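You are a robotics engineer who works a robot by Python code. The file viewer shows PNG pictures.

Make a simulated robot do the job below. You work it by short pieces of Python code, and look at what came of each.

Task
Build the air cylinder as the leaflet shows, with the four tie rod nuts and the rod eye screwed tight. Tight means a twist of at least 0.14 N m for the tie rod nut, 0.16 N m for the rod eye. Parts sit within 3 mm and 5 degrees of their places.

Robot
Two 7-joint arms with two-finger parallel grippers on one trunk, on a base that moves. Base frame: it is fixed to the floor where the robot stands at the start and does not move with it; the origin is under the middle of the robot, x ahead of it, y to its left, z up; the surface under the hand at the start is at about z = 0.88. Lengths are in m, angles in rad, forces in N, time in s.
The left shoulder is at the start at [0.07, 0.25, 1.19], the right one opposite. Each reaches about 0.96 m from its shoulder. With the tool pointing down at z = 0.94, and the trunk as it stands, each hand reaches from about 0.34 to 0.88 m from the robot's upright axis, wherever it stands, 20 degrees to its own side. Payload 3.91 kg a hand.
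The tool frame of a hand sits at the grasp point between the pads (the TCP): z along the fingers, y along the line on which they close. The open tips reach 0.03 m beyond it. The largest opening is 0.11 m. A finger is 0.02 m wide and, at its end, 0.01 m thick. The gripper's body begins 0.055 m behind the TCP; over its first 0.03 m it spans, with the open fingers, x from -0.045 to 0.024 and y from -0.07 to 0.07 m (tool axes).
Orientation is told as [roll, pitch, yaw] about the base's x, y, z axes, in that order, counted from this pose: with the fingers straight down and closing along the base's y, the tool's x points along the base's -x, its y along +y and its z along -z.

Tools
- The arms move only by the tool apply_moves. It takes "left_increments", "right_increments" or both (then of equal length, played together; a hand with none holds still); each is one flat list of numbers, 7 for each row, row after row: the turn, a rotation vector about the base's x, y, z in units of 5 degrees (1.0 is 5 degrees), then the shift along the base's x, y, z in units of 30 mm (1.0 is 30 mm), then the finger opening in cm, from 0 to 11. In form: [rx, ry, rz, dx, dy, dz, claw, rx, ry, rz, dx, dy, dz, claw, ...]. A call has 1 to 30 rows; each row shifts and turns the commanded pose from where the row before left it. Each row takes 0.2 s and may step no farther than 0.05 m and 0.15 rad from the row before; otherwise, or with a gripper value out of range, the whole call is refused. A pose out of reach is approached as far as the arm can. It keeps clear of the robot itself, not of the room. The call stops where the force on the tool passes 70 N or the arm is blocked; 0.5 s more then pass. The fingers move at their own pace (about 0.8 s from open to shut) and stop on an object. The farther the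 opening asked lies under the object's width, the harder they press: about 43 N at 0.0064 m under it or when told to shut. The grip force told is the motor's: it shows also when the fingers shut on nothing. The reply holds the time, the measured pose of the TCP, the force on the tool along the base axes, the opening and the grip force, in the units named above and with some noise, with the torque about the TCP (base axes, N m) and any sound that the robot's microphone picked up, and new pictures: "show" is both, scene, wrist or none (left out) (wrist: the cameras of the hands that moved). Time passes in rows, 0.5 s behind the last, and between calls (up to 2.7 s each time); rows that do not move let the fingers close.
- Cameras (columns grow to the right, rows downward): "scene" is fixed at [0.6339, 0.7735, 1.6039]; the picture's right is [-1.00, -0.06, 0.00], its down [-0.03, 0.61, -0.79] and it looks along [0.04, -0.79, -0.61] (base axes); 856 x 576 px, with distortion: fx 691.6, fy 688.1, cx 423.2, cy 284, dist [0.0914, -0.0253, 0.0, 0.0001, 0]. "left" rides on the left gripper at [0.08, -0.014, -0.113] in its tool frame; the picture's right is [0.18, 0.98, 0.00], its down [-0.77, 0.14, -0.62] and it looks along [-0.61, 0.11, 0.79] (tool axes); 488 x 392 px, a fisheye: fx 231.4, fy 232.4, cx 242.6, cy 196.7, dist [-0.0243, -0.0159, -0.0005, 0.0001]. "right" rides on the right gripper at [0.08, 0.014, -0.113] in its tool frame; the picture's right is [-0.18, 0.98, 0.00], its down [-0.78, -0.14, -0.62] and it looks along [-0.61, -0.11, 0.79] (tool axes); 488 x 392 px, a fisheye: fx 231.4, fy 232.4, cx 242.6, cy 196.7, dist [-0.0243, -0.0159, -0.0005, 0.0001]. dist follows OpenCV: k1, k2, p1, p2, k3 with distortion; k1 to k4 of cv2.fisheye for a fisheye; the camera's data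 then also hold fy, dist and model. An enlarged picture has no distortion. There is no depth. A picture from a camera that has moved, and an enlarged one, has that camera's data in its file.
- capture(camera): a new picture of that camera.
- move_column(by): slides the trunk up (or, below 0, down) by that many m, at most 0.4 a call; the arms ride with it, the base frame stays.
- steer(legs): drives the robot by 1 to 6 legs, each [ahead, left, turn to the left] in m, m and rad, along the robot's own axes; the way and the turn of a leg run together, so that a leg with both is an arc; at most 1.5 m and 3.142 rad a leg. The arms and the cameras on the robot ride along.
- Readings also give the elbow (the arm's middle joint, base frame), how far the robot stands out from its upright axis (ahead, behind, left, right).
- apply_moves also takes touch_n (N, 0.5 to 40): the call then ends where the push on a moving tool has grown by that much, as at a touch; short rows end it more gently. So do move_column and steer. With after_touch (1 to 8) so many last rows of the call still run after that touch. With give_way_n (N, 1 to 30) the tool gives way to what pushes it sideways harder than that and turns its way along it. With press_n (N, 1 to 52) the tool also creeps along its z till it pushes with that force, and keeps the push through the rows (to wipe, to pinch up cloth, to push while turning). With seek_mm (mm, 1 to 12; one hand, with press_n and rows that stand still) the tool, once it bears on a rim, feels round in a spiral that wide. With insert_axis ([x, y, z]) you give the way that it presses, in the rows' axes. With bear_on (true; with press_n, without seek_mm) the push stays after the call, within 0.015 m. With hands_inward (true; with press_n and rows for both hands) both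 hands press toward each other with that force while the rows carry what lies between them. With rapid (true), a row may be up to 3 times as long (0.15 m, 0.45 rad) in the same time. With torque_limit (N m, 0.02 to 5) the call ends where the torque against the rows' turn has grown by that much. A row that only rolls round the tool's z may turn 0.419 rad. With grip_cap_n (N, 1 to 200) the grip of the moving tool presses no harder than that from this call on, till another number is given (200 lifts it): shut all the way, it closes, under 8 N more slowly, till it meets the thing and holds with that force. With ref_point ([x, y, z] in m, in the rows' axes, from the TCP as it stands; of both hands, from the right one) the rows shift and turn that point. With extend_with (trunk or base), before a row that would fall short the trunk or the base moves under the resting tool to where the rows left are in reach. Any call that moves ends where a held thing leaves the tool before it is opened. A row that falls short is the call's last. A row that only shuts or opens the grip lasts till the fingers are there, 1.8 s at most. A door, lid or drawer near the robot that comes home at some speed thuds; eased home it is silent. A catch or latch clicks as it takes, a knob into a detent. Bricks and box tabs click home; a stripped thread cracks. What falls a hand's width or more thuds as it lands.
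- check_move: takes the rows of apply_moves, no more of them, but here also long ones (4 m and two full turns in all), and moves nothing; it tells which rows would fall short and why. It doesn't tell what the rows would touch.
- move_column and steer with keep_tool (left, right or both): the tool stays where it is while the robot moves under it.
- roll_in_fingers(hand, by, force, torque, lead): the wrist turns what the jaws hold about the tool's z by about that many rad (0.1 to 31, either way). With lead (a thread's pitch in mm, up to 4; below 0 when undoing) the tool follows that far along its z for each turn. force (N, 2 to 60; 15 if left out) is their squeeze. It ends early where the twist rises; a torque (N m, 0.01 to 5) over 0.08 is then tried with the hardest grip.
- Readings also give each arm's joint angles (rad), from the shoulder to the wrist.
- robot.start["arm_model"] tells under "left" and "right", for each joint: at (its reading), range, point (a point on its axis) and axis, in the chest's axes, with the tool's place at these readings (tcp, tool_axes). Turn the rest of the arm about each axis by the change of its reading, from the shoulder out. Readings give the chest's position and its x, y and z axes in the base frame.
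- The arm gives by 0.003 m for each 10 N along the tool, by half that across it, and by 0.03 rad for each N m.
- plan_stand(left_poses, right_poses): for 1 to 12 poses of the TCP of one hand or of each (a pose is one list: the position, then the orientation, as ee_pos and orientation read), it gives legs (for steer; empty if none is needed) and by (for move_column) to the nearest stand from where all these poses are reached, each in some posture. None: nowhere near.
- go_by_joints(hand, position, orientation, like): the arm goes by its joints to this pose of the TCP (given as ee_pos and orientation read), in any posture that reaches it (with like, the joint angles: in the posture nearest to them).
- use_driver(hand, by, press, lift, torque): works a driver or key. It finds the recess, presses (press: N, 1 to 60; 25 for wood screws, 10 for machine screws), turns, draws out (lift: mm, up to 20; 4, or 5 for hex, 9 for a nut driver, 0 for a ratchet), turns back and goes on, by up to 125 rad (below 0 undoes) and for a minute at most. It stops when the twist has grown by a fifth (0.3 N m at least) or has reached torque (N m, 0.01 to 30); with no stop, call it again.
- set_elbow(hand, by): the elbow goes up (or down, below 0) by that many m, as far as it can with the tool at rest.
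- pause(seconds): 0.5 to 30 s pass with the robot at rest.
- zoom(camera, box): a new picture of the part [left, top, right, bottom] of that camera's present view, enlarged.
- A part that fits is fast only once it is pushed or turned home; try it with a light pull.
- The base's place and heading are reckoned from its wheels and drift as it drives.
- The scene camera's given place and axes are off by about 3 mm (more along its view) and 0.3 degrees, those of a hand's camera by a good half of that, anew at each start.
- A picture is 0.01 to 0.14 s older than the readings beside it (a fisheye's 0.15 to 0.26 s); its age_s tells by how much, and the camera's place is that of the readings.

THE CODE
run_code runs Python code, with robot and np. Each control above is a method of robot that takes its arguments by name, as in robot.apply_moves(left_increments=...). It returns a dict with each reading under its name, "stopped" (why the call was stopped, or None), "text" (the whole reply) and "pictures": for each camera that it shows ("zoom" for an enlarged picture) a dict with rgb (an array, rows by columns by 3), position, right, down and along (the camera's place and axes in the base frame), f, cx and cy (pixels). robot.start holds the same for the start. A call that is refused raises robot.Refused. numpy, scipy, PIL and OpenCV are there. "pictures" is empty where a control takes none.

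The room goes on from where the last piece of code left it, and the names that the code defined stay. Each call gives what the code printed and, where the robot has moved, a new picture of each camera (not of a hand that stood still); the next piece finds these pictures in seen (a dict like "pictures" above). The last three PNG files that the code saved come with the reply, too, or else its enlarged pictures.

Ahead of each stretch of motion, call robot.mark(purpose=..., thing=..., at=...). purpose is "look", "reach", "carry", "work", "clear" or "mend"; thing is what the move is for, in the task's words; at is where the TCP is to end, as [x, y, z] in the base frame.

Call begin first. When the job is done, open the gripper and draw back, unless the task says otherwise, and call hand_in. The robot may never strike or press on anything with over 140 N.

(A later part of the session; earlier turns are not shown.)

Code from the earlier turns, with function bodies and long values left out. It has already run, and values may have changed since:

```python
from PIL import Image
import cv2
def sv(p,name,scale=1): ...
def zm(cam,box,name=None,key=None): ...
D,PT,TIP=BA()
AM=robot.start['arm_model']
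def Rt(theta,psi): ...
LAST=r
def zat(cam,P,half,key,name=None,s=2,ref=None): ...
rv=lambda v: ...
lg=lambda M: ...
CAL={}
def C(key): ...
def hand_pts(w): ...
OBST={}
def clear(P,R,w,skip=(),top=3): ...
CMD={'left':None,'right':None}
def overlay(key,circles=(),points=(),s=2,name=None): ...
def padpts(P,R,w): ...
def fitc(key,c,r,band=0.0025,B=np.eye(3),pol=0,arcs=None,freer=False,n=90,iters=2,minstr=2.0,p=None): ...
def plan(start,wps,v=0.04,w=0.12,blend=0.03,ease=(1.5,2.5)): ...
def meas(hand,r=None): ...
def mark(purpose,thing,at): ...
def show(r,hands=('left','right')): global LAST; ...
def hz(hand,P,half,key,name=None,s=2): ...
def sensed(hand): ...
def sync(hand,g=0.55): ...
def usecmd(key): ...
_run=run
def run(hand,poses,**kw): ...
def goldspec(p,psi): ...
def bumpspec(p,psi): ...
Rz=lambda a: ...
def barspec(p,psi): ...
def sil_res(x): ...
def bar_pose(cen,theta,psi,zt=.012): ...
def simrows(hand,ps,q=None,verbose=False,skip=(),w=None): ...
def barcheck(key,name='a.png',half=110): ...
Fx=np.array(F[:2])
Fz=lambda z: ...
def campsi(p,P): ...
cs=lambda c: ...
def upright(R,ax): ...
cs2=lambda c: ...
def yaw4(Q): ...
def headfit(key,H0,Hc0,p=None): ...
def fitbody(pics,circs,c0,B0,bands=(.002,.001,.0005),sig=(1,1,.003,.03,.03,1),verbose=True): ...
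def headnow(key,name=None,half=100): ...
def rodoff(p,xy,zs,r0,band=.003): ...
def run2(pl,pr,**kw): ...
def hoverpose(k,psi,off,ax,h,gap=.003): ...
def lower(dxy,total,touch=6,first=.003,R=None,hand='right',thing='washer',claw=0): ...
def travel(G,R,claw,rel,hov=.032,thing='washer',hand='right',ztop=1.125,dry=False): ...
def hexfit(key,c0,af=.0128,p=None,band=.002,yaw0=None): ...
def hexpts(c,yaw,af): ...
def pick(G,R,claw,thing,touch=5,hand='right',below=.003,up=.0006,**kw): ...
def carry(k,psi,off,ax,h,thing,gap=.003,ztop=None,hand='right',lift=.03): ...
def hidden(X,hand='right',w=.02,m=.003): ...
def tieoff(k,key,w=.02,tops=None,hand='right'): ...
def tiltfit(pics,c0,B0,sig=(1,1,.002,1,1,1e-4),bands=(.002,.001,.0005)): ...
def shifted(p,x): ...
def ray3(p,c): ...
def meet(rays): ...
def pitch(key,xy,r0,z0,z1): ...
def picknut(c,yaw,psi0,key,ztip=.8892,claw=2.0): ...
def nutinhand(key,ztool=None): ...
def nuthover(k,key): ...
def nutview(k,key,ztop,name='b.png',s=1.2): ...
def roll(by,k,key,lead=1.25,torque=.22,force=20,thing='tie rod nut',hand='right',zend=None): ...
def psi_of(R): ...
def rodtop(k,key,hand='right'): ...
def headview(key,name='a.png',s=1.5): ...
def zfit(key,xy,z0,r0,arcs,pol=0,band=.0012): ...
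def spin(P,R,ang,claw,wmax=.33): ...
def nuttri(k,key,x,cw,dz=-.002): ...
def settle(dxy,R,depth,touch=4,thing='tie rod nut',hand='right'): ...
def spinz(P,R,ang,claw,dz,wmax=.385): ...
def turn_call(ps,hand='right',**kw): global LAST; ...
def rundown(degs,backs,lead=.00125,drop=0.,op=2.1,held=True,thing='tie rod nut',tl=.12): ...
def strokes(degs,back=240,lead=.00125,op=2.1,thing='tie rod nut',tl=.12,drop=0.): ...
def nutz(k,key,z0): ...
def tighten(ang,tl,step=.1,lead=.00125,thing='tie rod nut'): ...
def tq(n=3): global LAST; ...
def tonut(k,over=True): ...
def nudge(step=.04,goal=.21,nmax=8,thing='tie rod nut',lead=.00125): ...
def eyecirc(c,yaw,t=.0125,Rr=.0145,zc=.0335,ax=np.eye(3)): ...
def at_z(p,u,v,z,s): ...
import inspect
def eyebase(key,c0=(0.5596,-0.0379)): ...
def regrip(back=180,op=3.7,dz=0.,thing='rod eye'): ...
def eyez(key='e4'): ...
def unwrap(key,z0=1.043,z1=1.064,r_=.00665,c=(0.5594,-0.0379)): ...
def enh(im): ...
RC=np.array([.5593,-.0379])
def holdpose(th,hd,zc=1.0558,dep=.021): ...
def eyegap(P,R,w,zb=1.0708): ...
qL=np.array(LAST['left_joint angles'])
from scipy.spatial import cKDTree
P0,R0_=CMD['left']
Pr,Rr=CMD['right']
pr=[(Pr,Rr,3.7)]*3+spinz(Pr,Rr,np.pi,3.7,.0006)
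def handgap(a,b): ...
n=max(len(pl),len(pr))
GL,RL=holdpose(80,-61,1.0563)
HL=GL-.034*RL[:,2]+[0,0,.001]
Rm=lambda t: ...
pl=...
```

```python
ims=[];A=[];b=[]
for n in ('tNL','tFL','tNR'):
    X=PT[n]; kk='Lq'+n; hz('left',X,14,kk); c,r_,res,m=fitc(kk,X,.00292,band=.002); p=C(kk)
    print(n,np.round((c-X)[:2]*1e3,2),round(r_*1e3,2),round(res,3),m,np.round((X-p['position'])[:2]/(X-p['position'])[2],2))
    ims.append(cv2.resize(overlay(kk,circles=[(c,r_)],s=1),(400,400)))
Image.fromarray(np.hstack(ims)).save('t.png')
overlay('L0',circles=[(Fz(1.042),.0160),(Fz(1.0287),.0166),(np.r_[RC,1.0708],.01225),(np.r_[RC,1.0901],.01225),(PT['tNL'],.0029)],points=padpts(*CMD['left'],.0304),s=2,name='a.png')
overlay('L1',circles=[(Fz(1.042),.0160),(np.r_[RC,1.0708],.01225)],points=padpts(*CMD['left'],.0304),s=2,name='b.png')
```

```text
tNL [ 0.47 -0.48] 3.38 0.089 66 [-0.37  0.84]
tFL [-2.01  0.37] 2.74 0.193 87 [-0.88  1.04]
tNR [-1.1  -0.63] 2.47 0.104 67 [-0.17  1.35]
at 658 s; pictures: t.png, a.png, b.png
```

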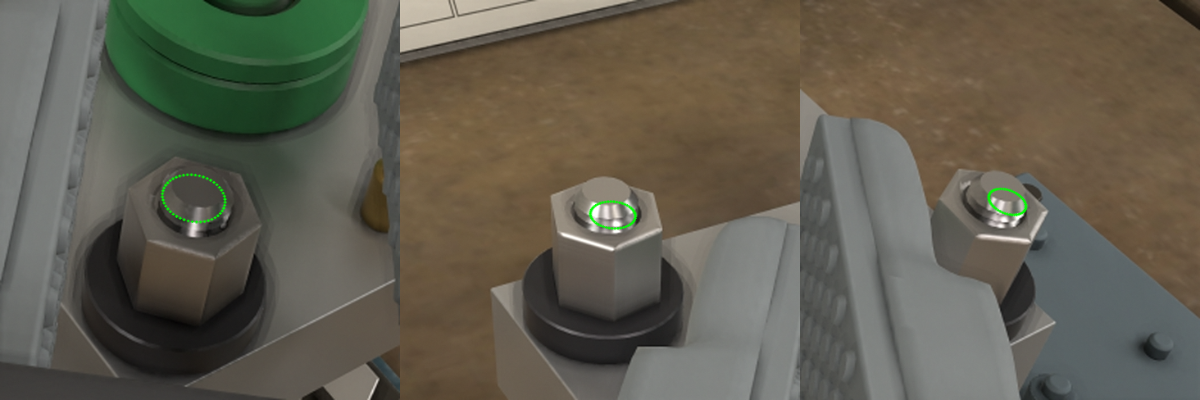

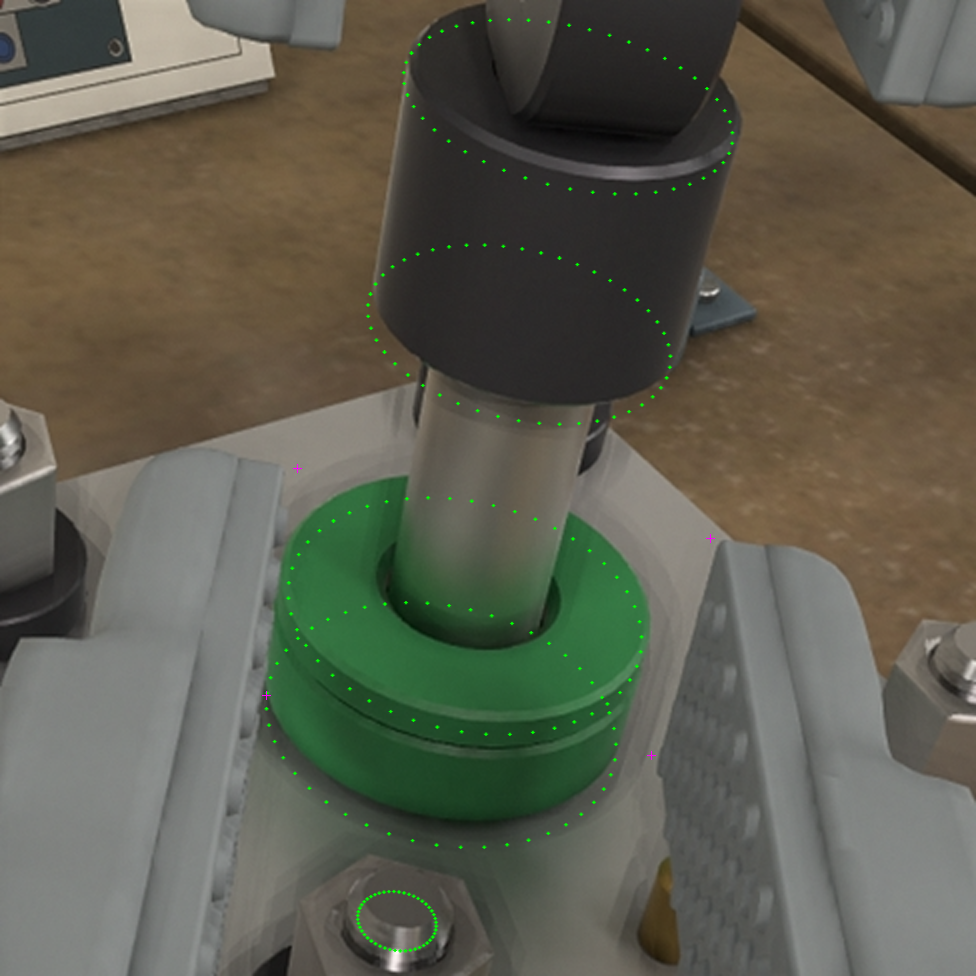

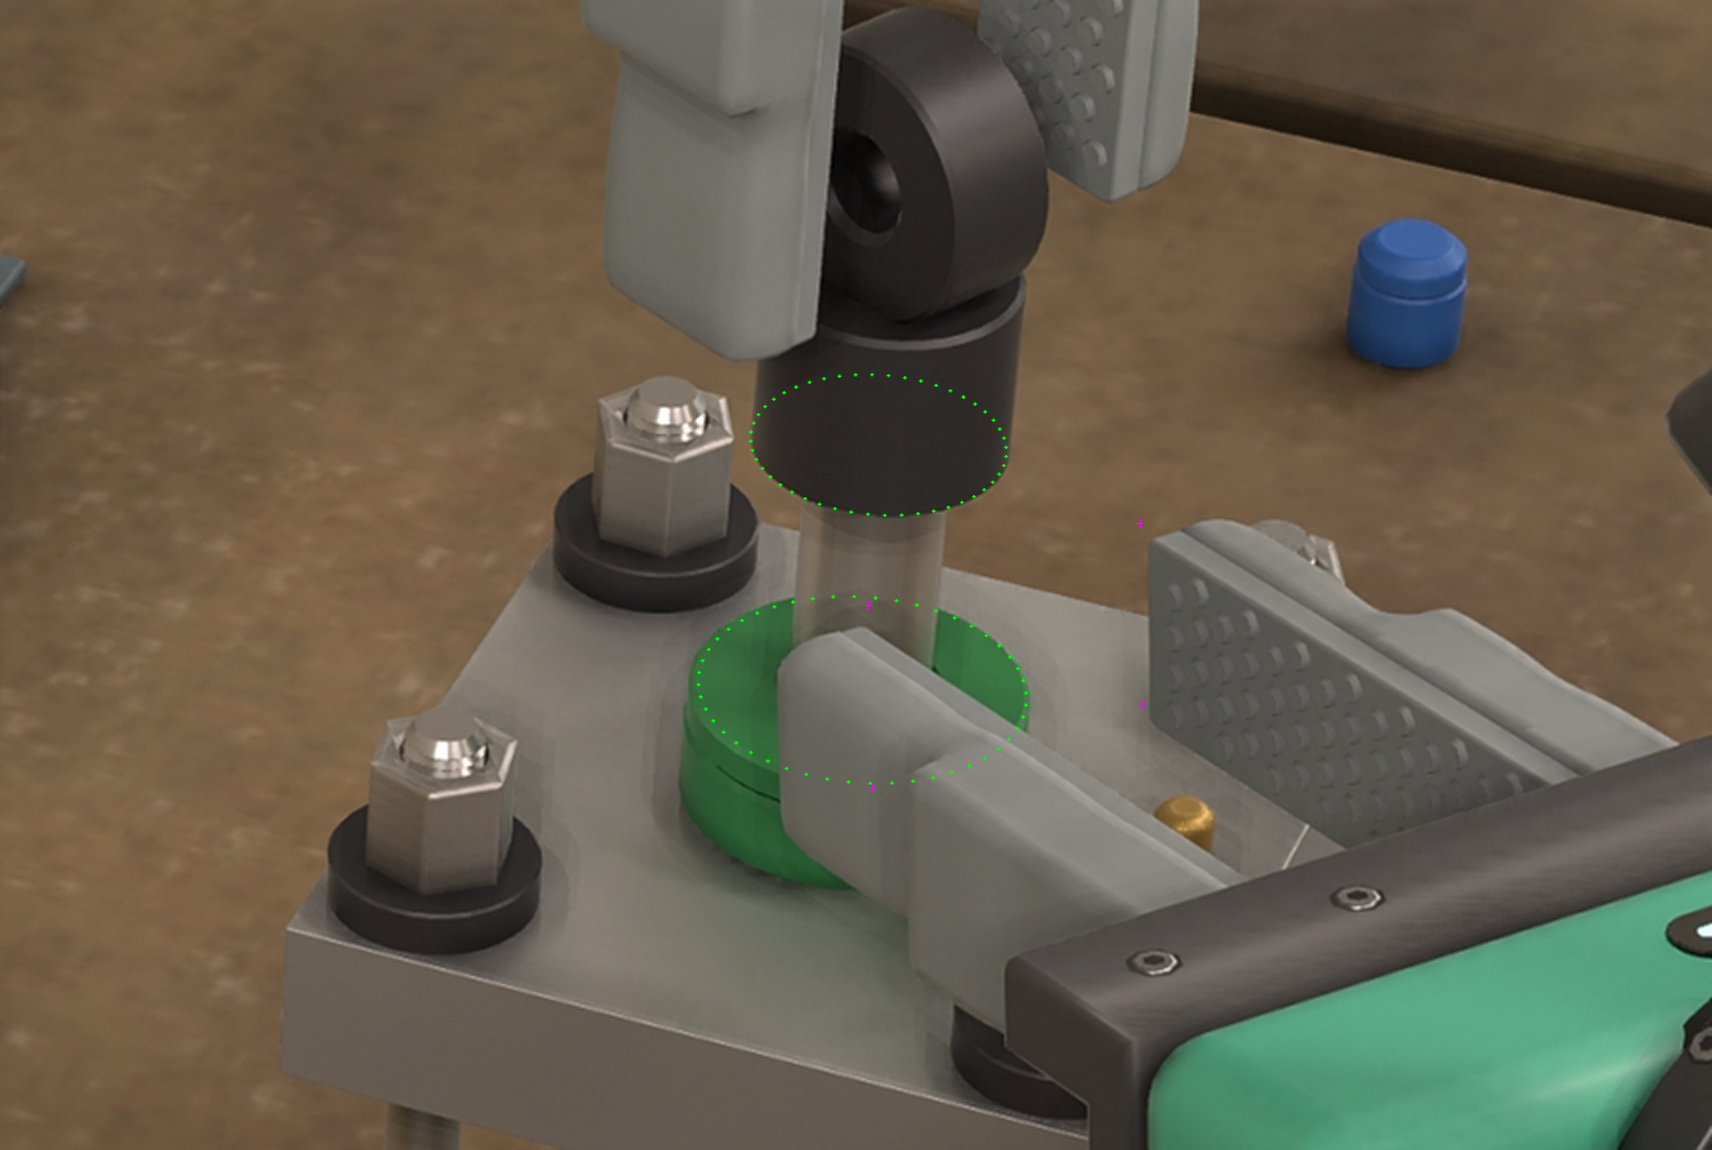

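```python
pp=padpts(*CMD['left'],.0304)
hz('right',np.mean(pp,0)*.7+.3*Fz(1.05),55,'R0')
overlay('R0',circles=[(Fz(1.042),.0160),(np.r_[RC,1.0708],.01225),(PT['tNL'],.0029),(PT['tNR'],.0029),(PT['tFL'],.0029)],points=pp+padpts(*CMD['left'],.0304+.0022),s=2,name='a.png')
print(CAL['tip'],CMD['left'][0],sensed('left')[0])
```

```text
[0.0301 0.0096] [0.5331 0.01   1.067 ] [0.5332 0.0105 1.067 ]
at 658 s; pictures: a.png
```

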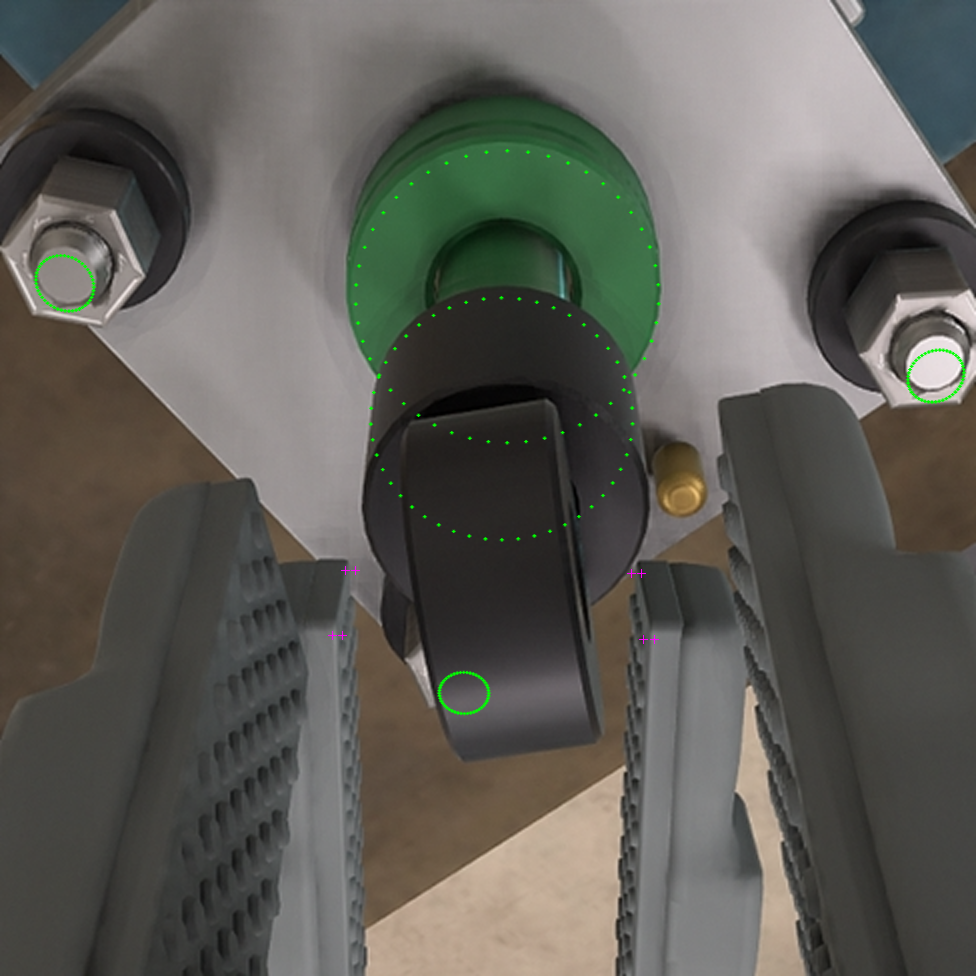

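```python
hd=np.array([np.cos(np.radians(-61)),np.sin(np.radians(-61)),0])
GL2=GL+[0,0,.0016]+.0007*hd+.0004*RL[:,1]
P0,R0_=CMD['left']
ps=plan((P0,R0_,3.),[(GL2-.02*RL[:,2],RL,2.7),(GL2,RL,2.2)],v=.005,blend=.01,ease=(1,2))
mark('reach','piston rod',GL2)
r=run('left',ps,touch_n=5)
if r['stopped'] is None:
    hz('left',Fz(1.056),48,'L0',None); zat('scene',Fz(1.055),40,'L1',None)
    pp=padpts(*CMD['left'],.022)
    overlay('L0',circles=[(Fz(1.042),.0160),(np.r_[RC,1.0708],.01225)],points=pp,s=2,name='a.png')
    overlay('L1',circles=[(Fz(1.042),.0160),(np.r_[RC,1.0708],.01225)],points=pp,s=2,name='b.png')
    hz('right',Fz(1.056),50,'R0'); overlay('R0',circles=[(Fz(1.042),.0160),(np.r_[RC,1.0708],.01225)],points=pp,s=2,name='c.png')
```

```text
t 660.4 stopped: None
left [ 0.5494 -0.02    1.0603] [-0.018  1.396  2.057] F [0.3, -0.7, 0.4] T [-0.02, -0.03, 0.02] w 0.0225 g 0.0 
   q [1.03, 1.236, -1.288, 2.389, 0.054, -0.447, -1.874] el [0.4074, 0.5088, 1.1148]
  >> left joints allow a turn about the tool's z of: [2.094, -6.283]
   rows 9 meas-target mm [ 0.1  0.6 -1.2] mrad [ 1.7 -2.6 -2.2]
   sync [ 0.1  0.7 -0.8] [ 1.4 -1.6 -3.3]
at 660 s; pictures: scene, left, a.png, b.png, c.png
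```

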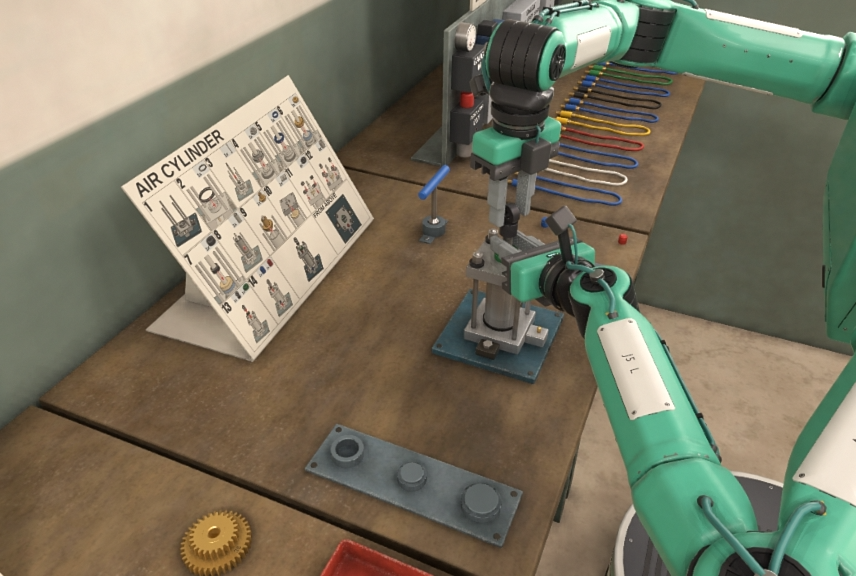

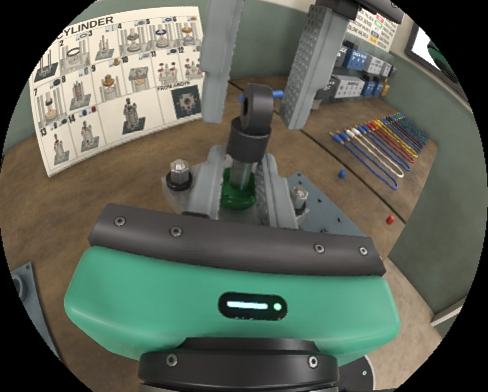

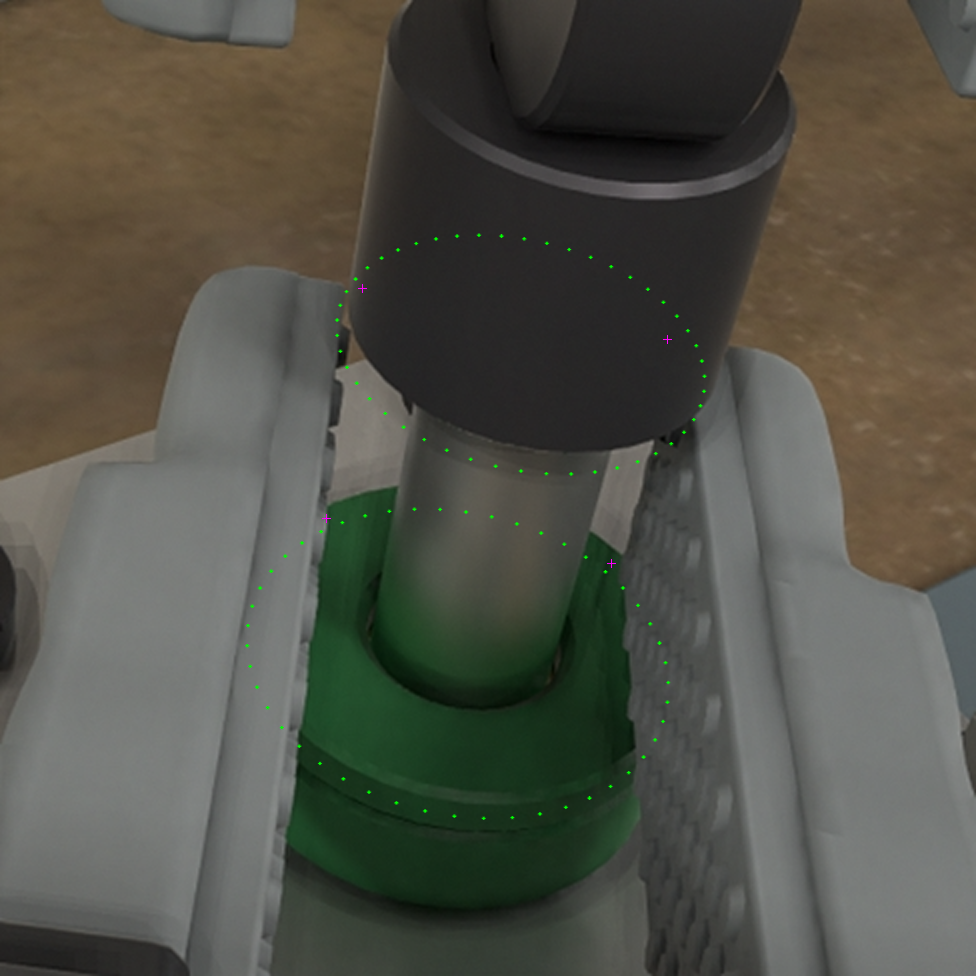

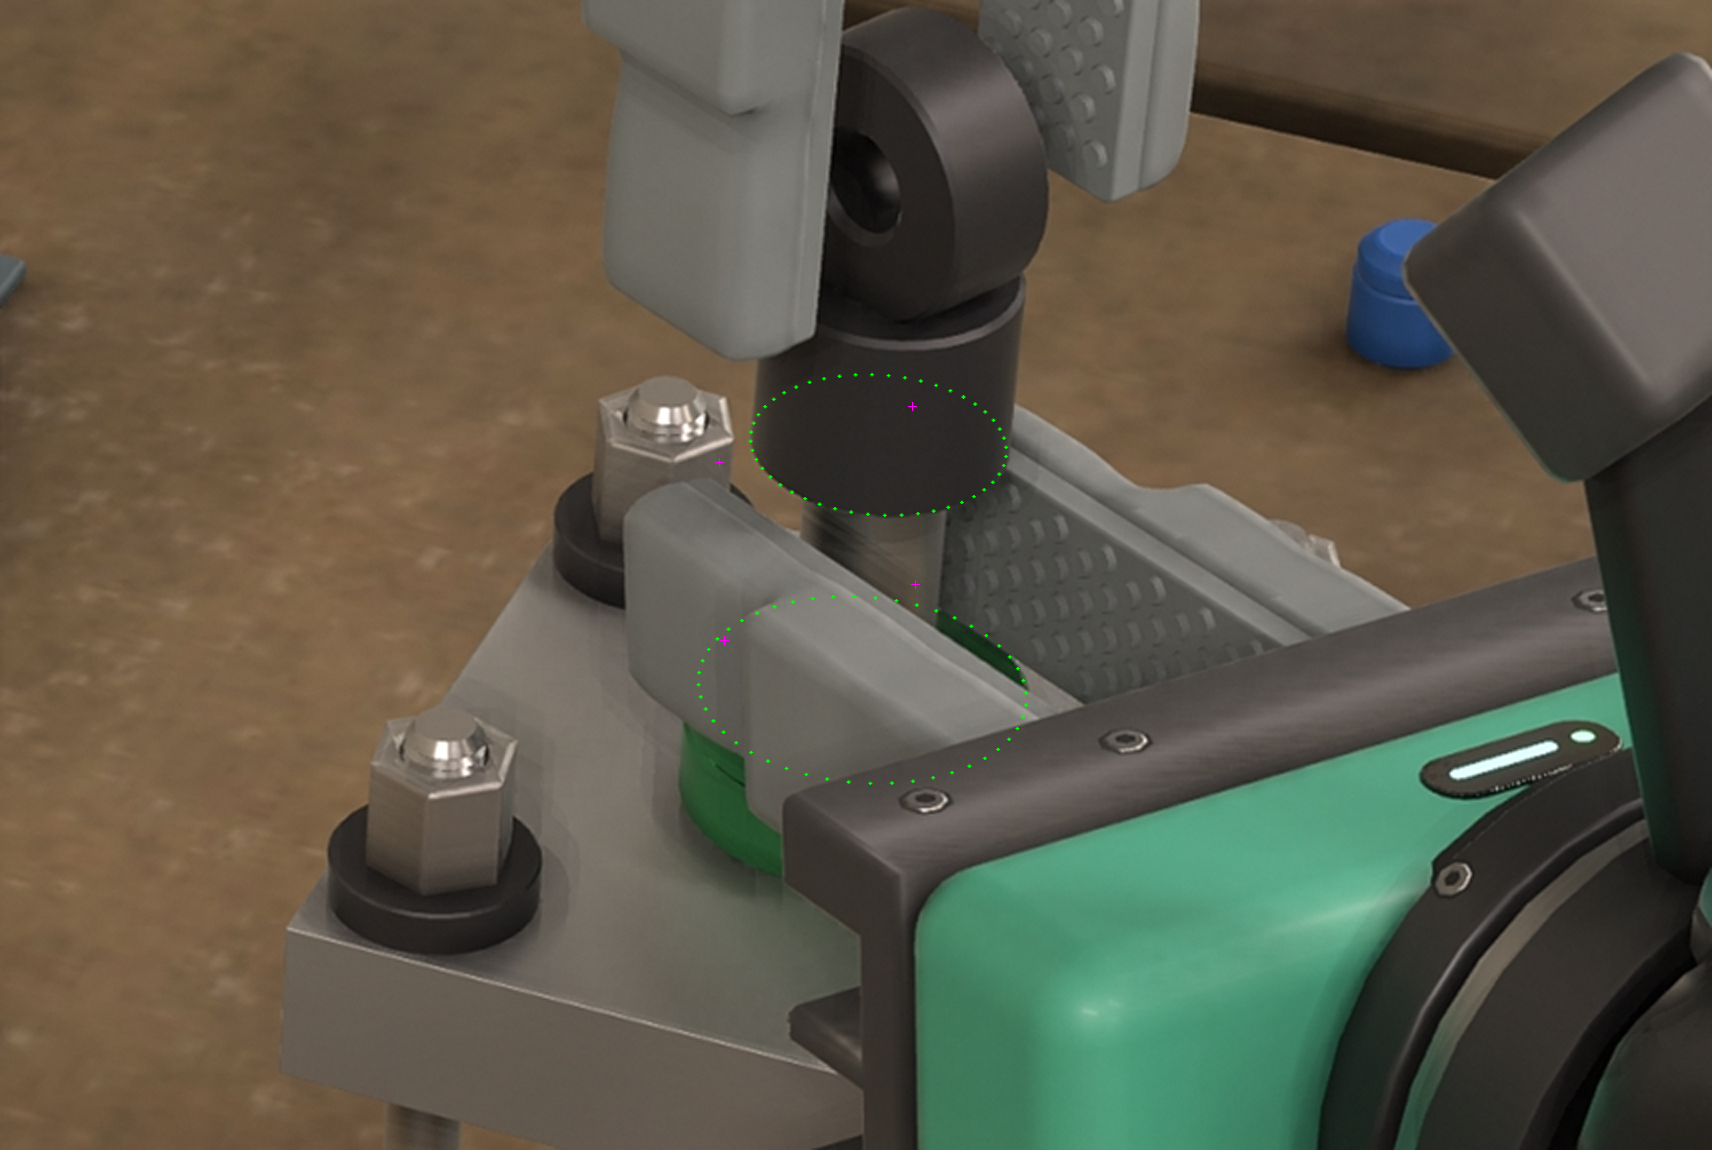

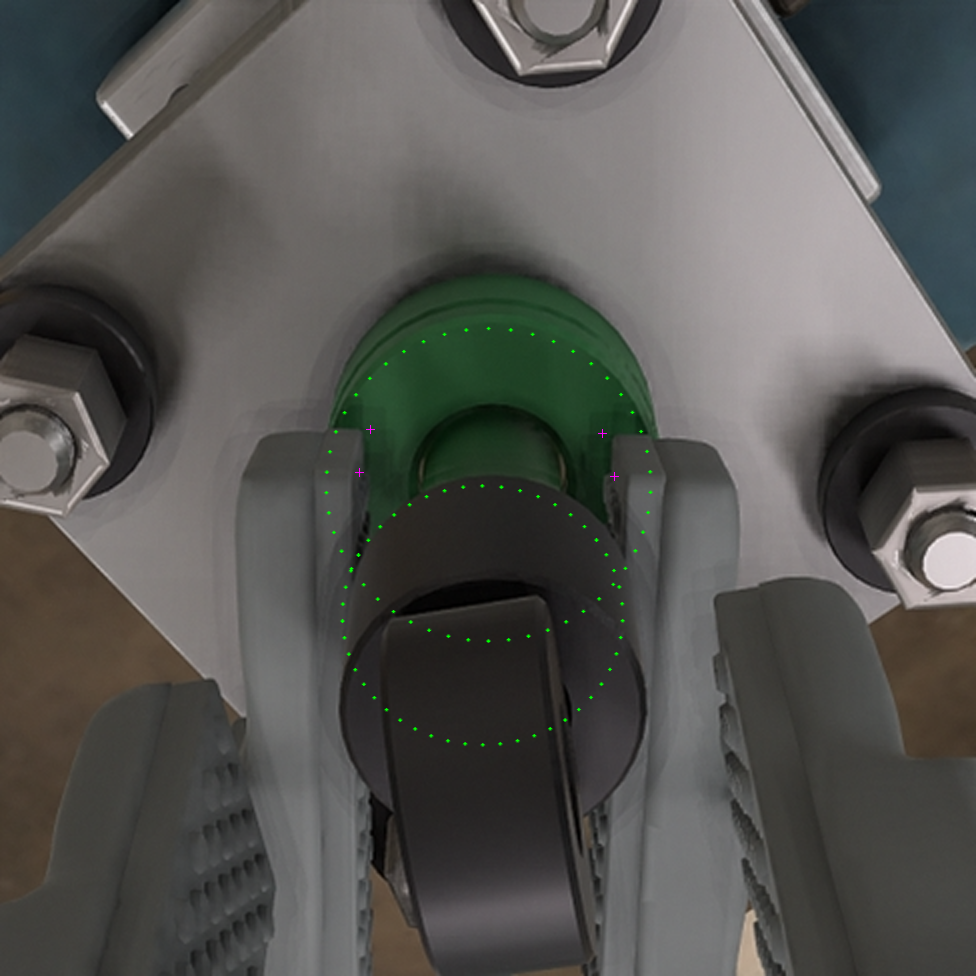

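```python
P0,R0_=CMD['left']; Pg=P0+.0005*RL[:,1]+[0,0,.0003]
mark('work','piston rod',Pg)
r=_run('left',[(Pg,R0_,1.9),(Pg,R0_,0),(Pg,R0_,0)],grip_cap_n=200)
Pr,Rr=CMD['right']; Pr=np.r_[.5594,-.0383,Pr[2]]
mark('work','rod eye',Pr)
r=turn_call([(Pr,Rr,0),(Pr,Rr,0)]); show(r)
print('eye',eyez('e8'))
r=tighten(2.4,.14,step=.08,lead=.0013,thing='rod eye'); show(r)
hz('left',Fz(1.065),48,'L0','a.png',s=2); print('eye',eyez('e9')); sv(C('e9'),'b.png',1)
```

```text
t 661.4 stopped: None
left [ 0.5489 -0.0205  1.0601] [-0.011  1.396  2.06 ] F [0.6, -0.1, 0.2] T [0.0, -0.04, 0.02] w 0.0131 g 42.8 
   q [1.028, 1.232, -1.288, 2.391, 0.054, -0.449, -1.874] el [0.4034, 0.5091, 1.1132]
  >> left joints allow a turn about the tool's z of: [2.094, -6.283]
   rows 3 meas-target mm [ 0.  -0.  -1.3] mrad [ 0.4 -0.7 -4.3]
t 662.2 P [0.5594, -0.0386, 1.1253] psi -50 F [-0.5, -0.6, 0.2] T [-0.01, 0.02, -0.02] w 0.0119 j67 [-1.745, -1.197] []
t 662.2 stopped: None
left [ 0.5489 -0.0205  1.0601] [-0.011  1.396  2.062] F [0.5, -0.5, 0.9] T [0.01, -0.03, 0.04] w 0.0131 g 43.2 
   q [1.028, 1.232, -1.288, 2.391, 0.054, -0.45, -1.873] el [0.4034, 0.5091, 1.1132]
right [ 0.5594 -0.0386  1.1253] [-0.003  0.005  2.27 ] F [-0.5, -0.6, 0.2] T [-0.01, 0.02, -0.02] w 0.0119 g 43.1 
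   q [1.728, -0.077, -1.414, 1.333, 1.684, -1.745, -1.197] el [0.3616, -0.3462, 1.2509]
  >> right joints allow a turn about the tool's z of: [4.189, -1.745]
eye base 1.071
eye 1.071
STOP stopped in row 3 (right hand): the torque grew by the amount asked; the commanded pose is now the measured one
t 663.3 P [0.5579, -0.0394, 1.1265] psi -58 F [0.8, -1.0, 0.8] T [0.0, -0.02, -0.17] w 0.0119 j67 [-1.747, -1.058] ['stopped in row 3 (right hand): the torque grew by the amount asked; the commanded pose is now the measured one']
turned deg 8
t 663.3 stopped: stopped in row 3 (right hand): the torque grew by the amount asked; the commanded pose is now the measured one
left [ 0.5489 -0.0202  1.0609] [-0.008  1.397  2.067] F [-0.6, 1.1, -0.2] T [-0.01, -0.02, 0.11] w 0.0131 g 43.2 
   q [1.026, 1.232, -1.285, 2.393, 0.051, -0.456, -1.871] el [0.4034, 0.5091, 1.1132]
right [ 0.5579 -0.0394  1.1265] [-0.002  0.004  2.131] F [0.8, -1.0, 0.8] T [0.0, -0.02, -0.17] w 0.0119 g 43.1 
   q [1.728, -0.079, -1.412, 1.333, 1.682, -1.747, -1.058] el [0.3616, -0.3462, 1.2509]
  >> right joints allow a turn about the tool's z of: [4.363, -1.92]
eye base 1.0711
eye 1.0711
at 663 s; pictures: scene, right, left, a.png, b.png
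```

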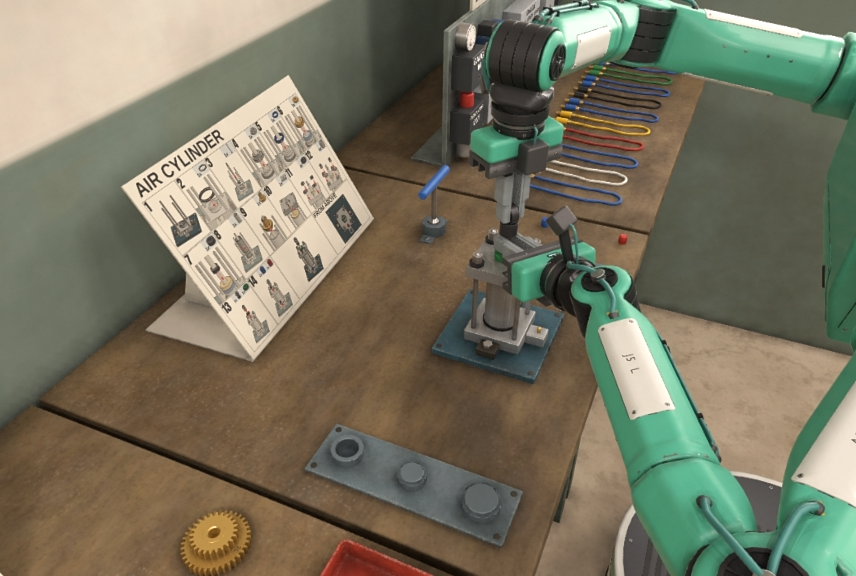

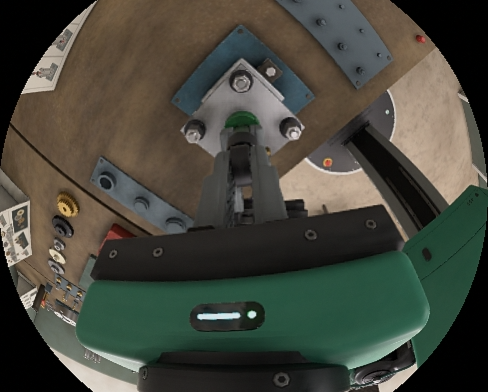

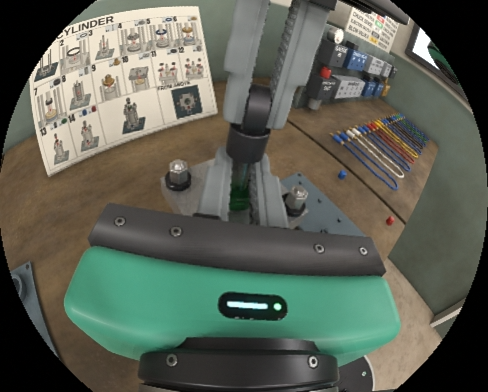

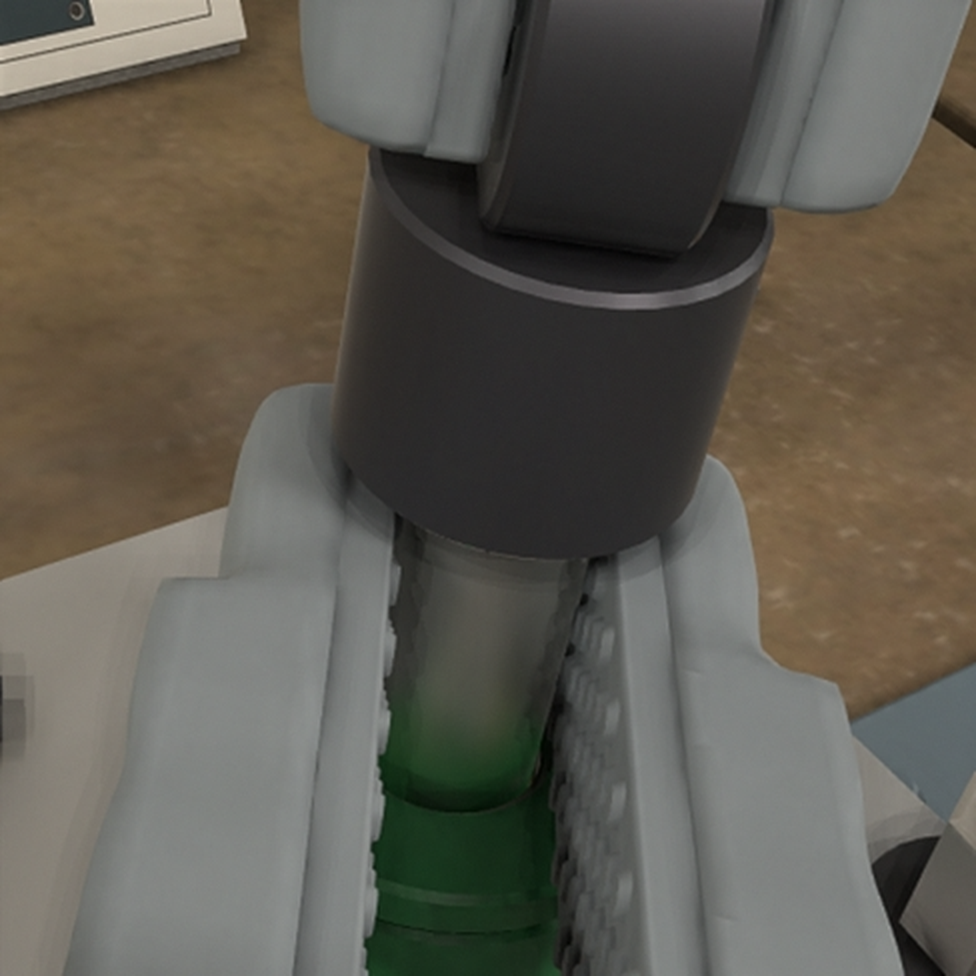

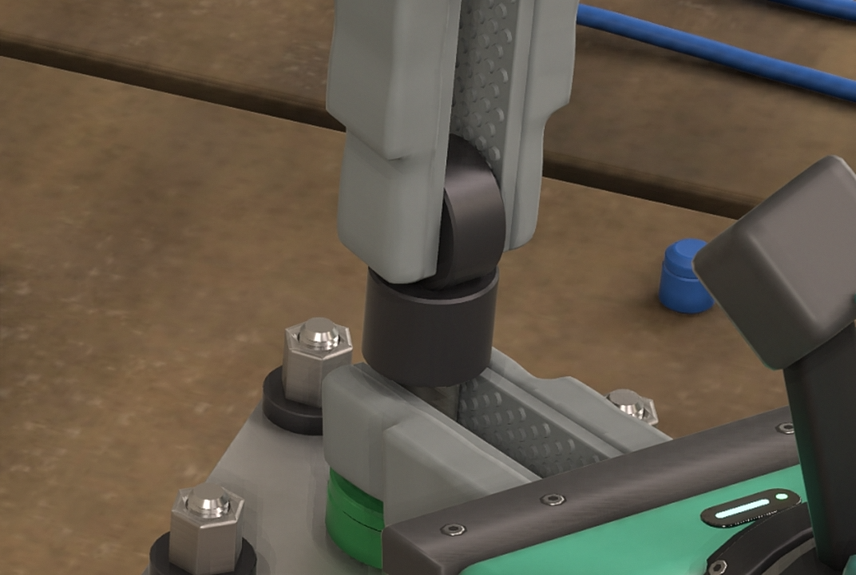

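```python
def nudge2(step=.03,goal=.24,nmax=10):
    P,R=CMD['right']; mark('work','rod eye',P); out=[]
    for i in range(nmax):
        P,R=CMD['right']; st=step
        r=turn_call([(P,Rz(-np.degrees(st)/2)@R,0),(P,Rz(-np.degrees(st))@R,0)])
        tl=np.array(r['left_torque'])+np.cross(np.array(r['left_ee_pos'])-np.r_[RC,1.056],r['left_ft_force'])
        out.append((r['right_torque'][2],round(-tl[2],2)))
        if np.mean(out[-1])>=goal or max(out[-1])>goal+.05: break
    print(out); return r
r=nudge2(.025,.24,8)
```

```text
t 663.9 P [0.5575, -0.0394, 1.1265] psi -58 F [1.7, 0.0, 0.6] T [0.04, -0.06, 0.16] w 0.0119 j67 [-1.747, -1.047] []
t 664.8 P [0.5578, -0.0394, 1.1265] psi -60 F [0.9, -0.7, 2.7] T [0.04, -0.04, 0.19] w 0.0119 j67 [-1.749, -1.026] []
t 665.4 P [0.558, -0.0391, 1.1265] psi -61 F [-0.7, -2.3, 3.4] T [0.01, -0.01, 0.22] w 0.0119 j67 [-1.751, -1.002] []
t 666.0 P [0.5577, -0.0394, 1.1265] psi -62 F [1.1, 0.5, 3.3] T [0.08, -0.1, 0.23] w 0.0119 j67 [-1.749, -0.977] []
t 666.6 P [0.5582, -0.0389, 1.1265] psi -64 F [-1.4, -1.3, 0.6] T [-0.03, 0.02, 0.22] w 0.0119 j67 [-1.752, -0.958] []
t 667.3 P [0.5582, -0.0389, 1.1265] psi -65 F [-1.0, -2.3, 0.6] T [-0.03, 0.01, 0.24] w 0.0119 j67 [-1.752, -0.93] []
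t 668.1 P [0.5608, -0.0392, 1.125] psi -67 F [-2.5, -1.3, -0.1] T [-0.02, 0.03, 0.25] w 0.0119 j67 [-1.754, -0.902] []
t 668.7 P [0.5605, -0.0392, 1.125] psi -68 F [-0.8, -0.9, 0.2] T [-0.01, 0.01, 0.16] w 0.0119 j67 [-1.754, -0.88] []
[(0.16, np.float64(0.16)), (0.19, np.float64(0.18)), (0.22, np.float64(0.23)), (0.23, np.float64(0.22)), (0.22, np.float64(0.22)), (0.24, np.float64(0.2)), (0.25, np.float64(0.19)), (0.16, np.float64(0.15))]
at 669 s; pictures: scene, right
```

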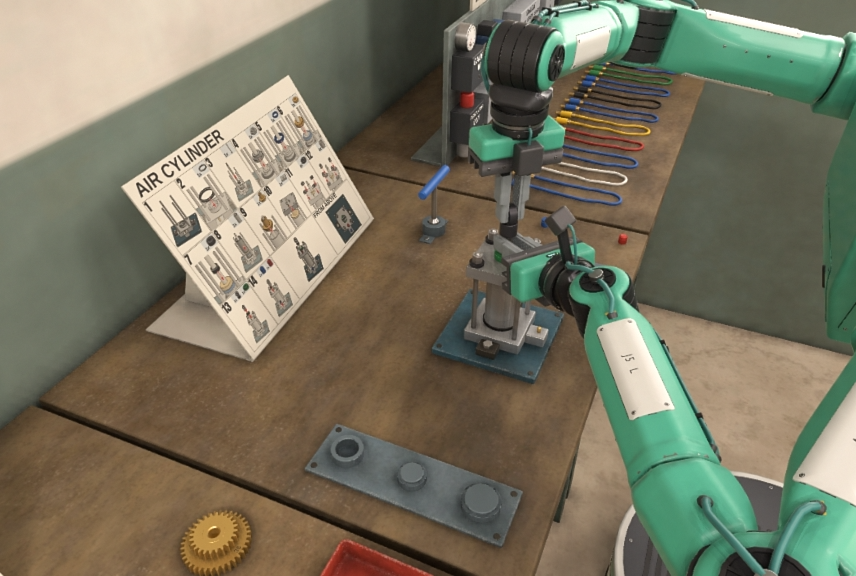

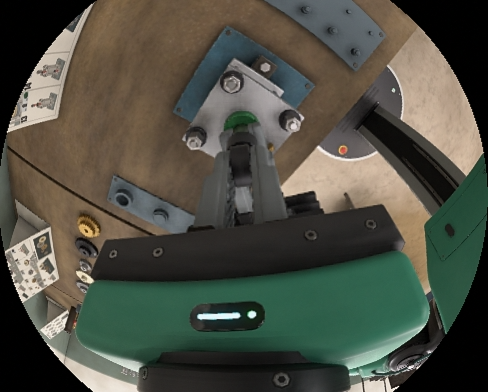

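```python
r=nudge2(.04,.25,4)
print(r['text'][-600:])
hz('left',Fz(1.065),48,'L0','a.png',s=2); print('eye',eyez('e9'))
```

```text
t 669.4 P [0.5604, -0.0392, 1.125] psi -71 F [-2.0, -2.0, -0.4] T [0.06, 0.02, 0.18] w 0.0119 j67 [-1.752, -0.834] []
t 670.0 P [0.5605, -0.0391, 1.125] psi -73 F [-2.4, -1.8, 0.0] T [0.05, 0.09, 0.19] w 0.0119 j67 [-1.754, -0.798] []
t 670.5 P [0.5579, -0.038, 1.1256] psi -75 F [-1.6, 0.2, 0.5] T [0.02, 0.09, 0.22] w 0.0119 j67 [-1.751, -0.761] []
t 671.6 P [0.5579, -0.0381, 1.1256] psi -78 F [-0.9, 1.0, 0.6] T [0.04, 0.04, 0.19] w 0.0119 j67 [-1.751, -0.712] []
[(0.18, np.float64(0.18)), (0.19, np.float64(0.18)), (0.22, np.float64(0.2)), (0.19, np.float64(0.22))]
256]
right_orientation: [0.002, 0.002, 1.787]
right_ft_force: [-0.9, 1.0, 0.6]
right_torque: [0.04, 0.04, 0.19]
right_grip_width: 0.0119
right_finger_force: 43.3
right_joint angles: [1.726, -0.08, -1.412, 1.33, 1.684, -1.751, -0.712]
right_elbow: [0.3613, -0.3485, 1.2506]
right joints allow a turn about the tool's z of: [4.014, -2.269]
trunk travel left (down, up): [-0.621, 0.319]
robot x, y, heading: [-0.0009, 0.0013, -0.362]
stands out: [0.596, 0.29, 0.696, 0.312]
chest position: [0.005, 0.0019, 1.1858]
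chest axes: [[0.9357, -0.3527, -0.0038], [0.3527, 0.9357, -0.002], [0.0042, 0.0005, 1.0]]
eye base 1.0709
eye 1.0709
at 672 s; pictures: scene, right, a.png
```

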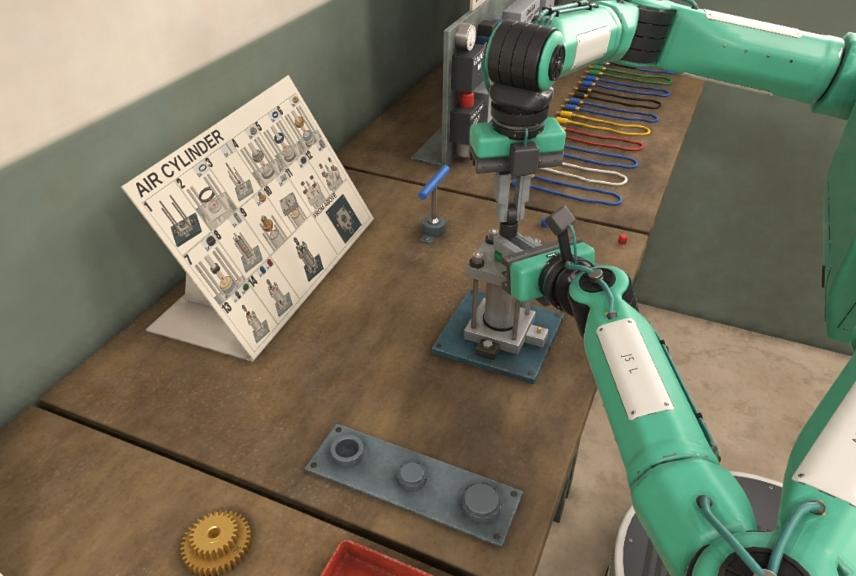

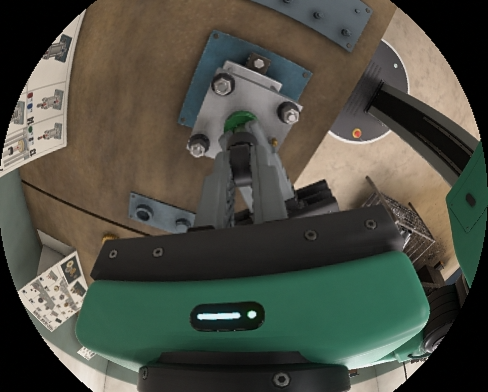

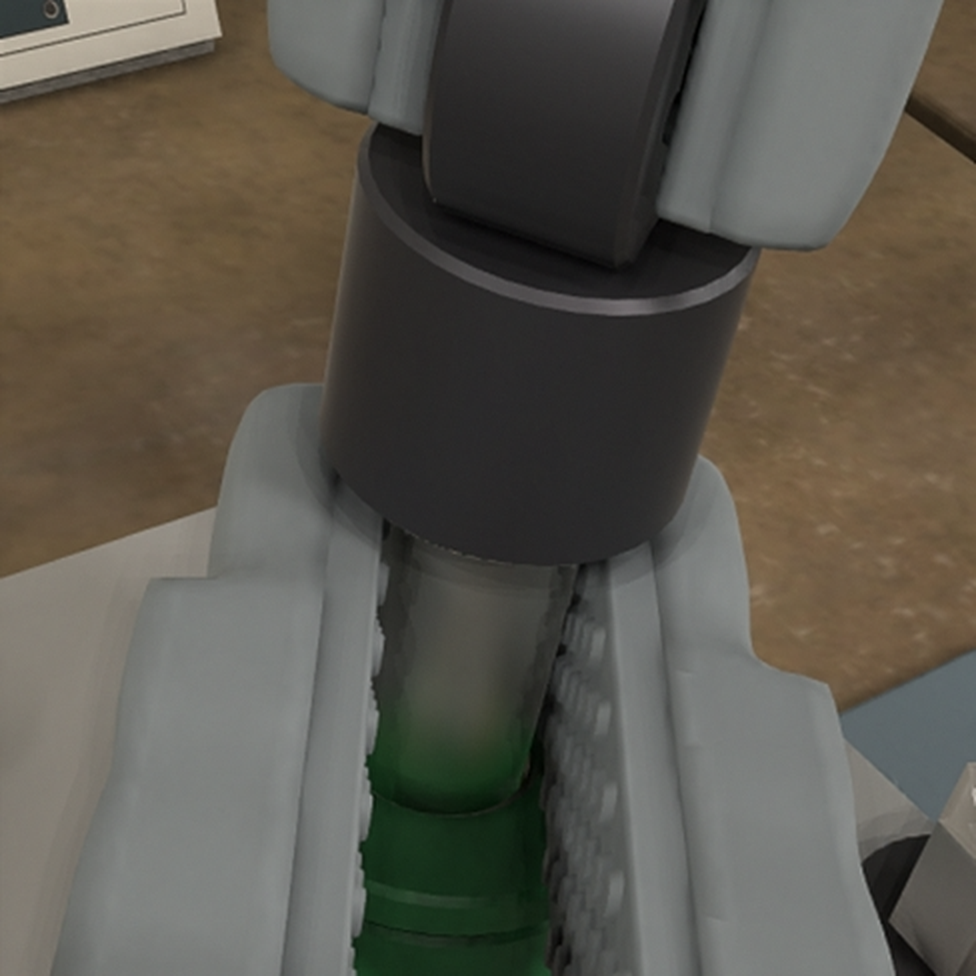

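```python
P,R=CMD['right']; mark('work','rod eye',P); p0=psi_of(R); goalpsi=-111.4; print(p0)
for k in (1,2):
    P,R=CMD['right']; a=(goalpsi-p0)/2
    r=turn_call([(P,Rz(a*x)@R,0) for x in (.15,.4,.65,.87,1)])
    print('left T',r['left_torque'],'F',r['left_ft_force'],'w',r['left_grip_width'])
    if r['right_torque'][2]>.3: break
print(psi_of(meas('right')[1])); print('eye',eyez('e9'))
```

```text
-78.52917448233121
t 673.0 P [0.5579, -0.0382, 1.1256] psi -94 F [-1.2, 0.3, 0.3] T [0.03, 0.05, 0.18] w 0.0119 j67 [-1.738, -0.428] []
left T [-0.04, 0.1, -0.16] F [1.4, 0.4, 0.5] w 0.0131
t 674.3 P [0.5581, -0.038, 1.1261] psi -111 F [-0.7, 0.5, 0.4] T [-0.01, 0.01, 0.21] w 0.0119 j67 [-1.723, -0.143] []
left T [-0.01, 0.07, -0.16] F [0.3, -0.7, 0.1] w 0.013
-110.67210678917039
eye base 1.071
eye 1.071
at 674 s; pictures: scene, right, 987_zoom.png
```

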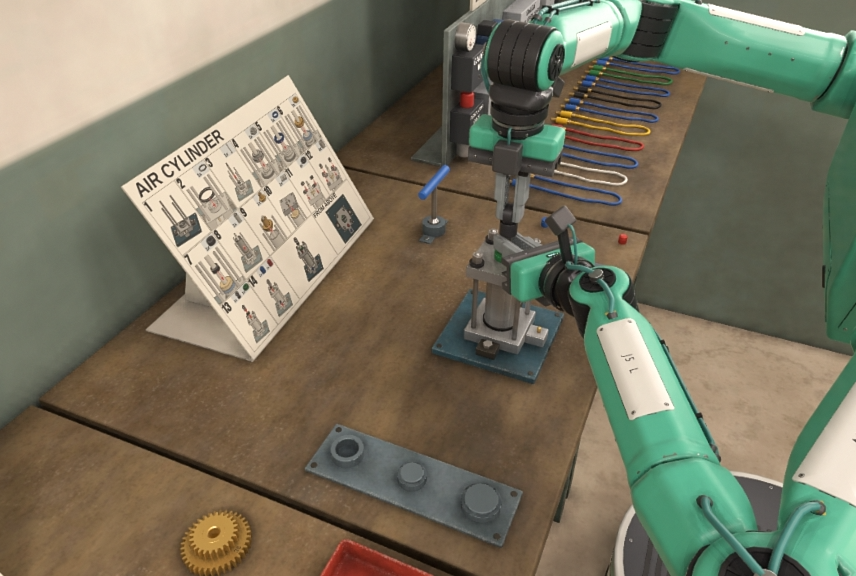

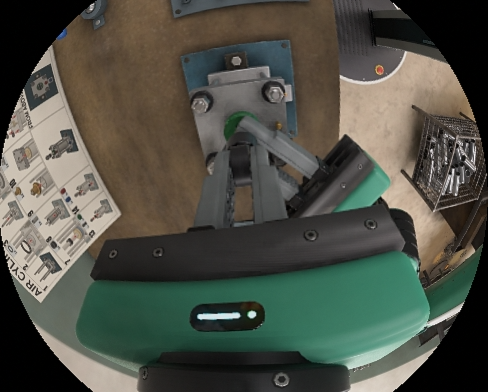

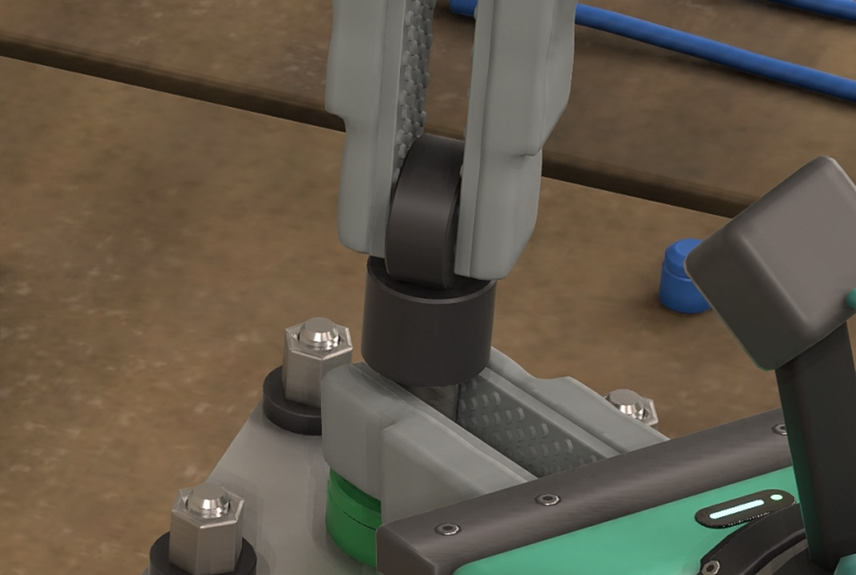

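```python
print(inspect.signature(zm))
p=zm('left',[35,85,125,170],None,'lf1'); sv(p,'a.png',2)
p=zm('left',[100,70,220,150],None,'lf2'); sv(p,'b.png',2)
p=zm('scene',[215,235,345,350],None,'lf3'); sv(p,'c.png',2)
```

```text
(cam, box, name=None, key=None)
at 674 s; pictures: a.png, b.png, c.png
```

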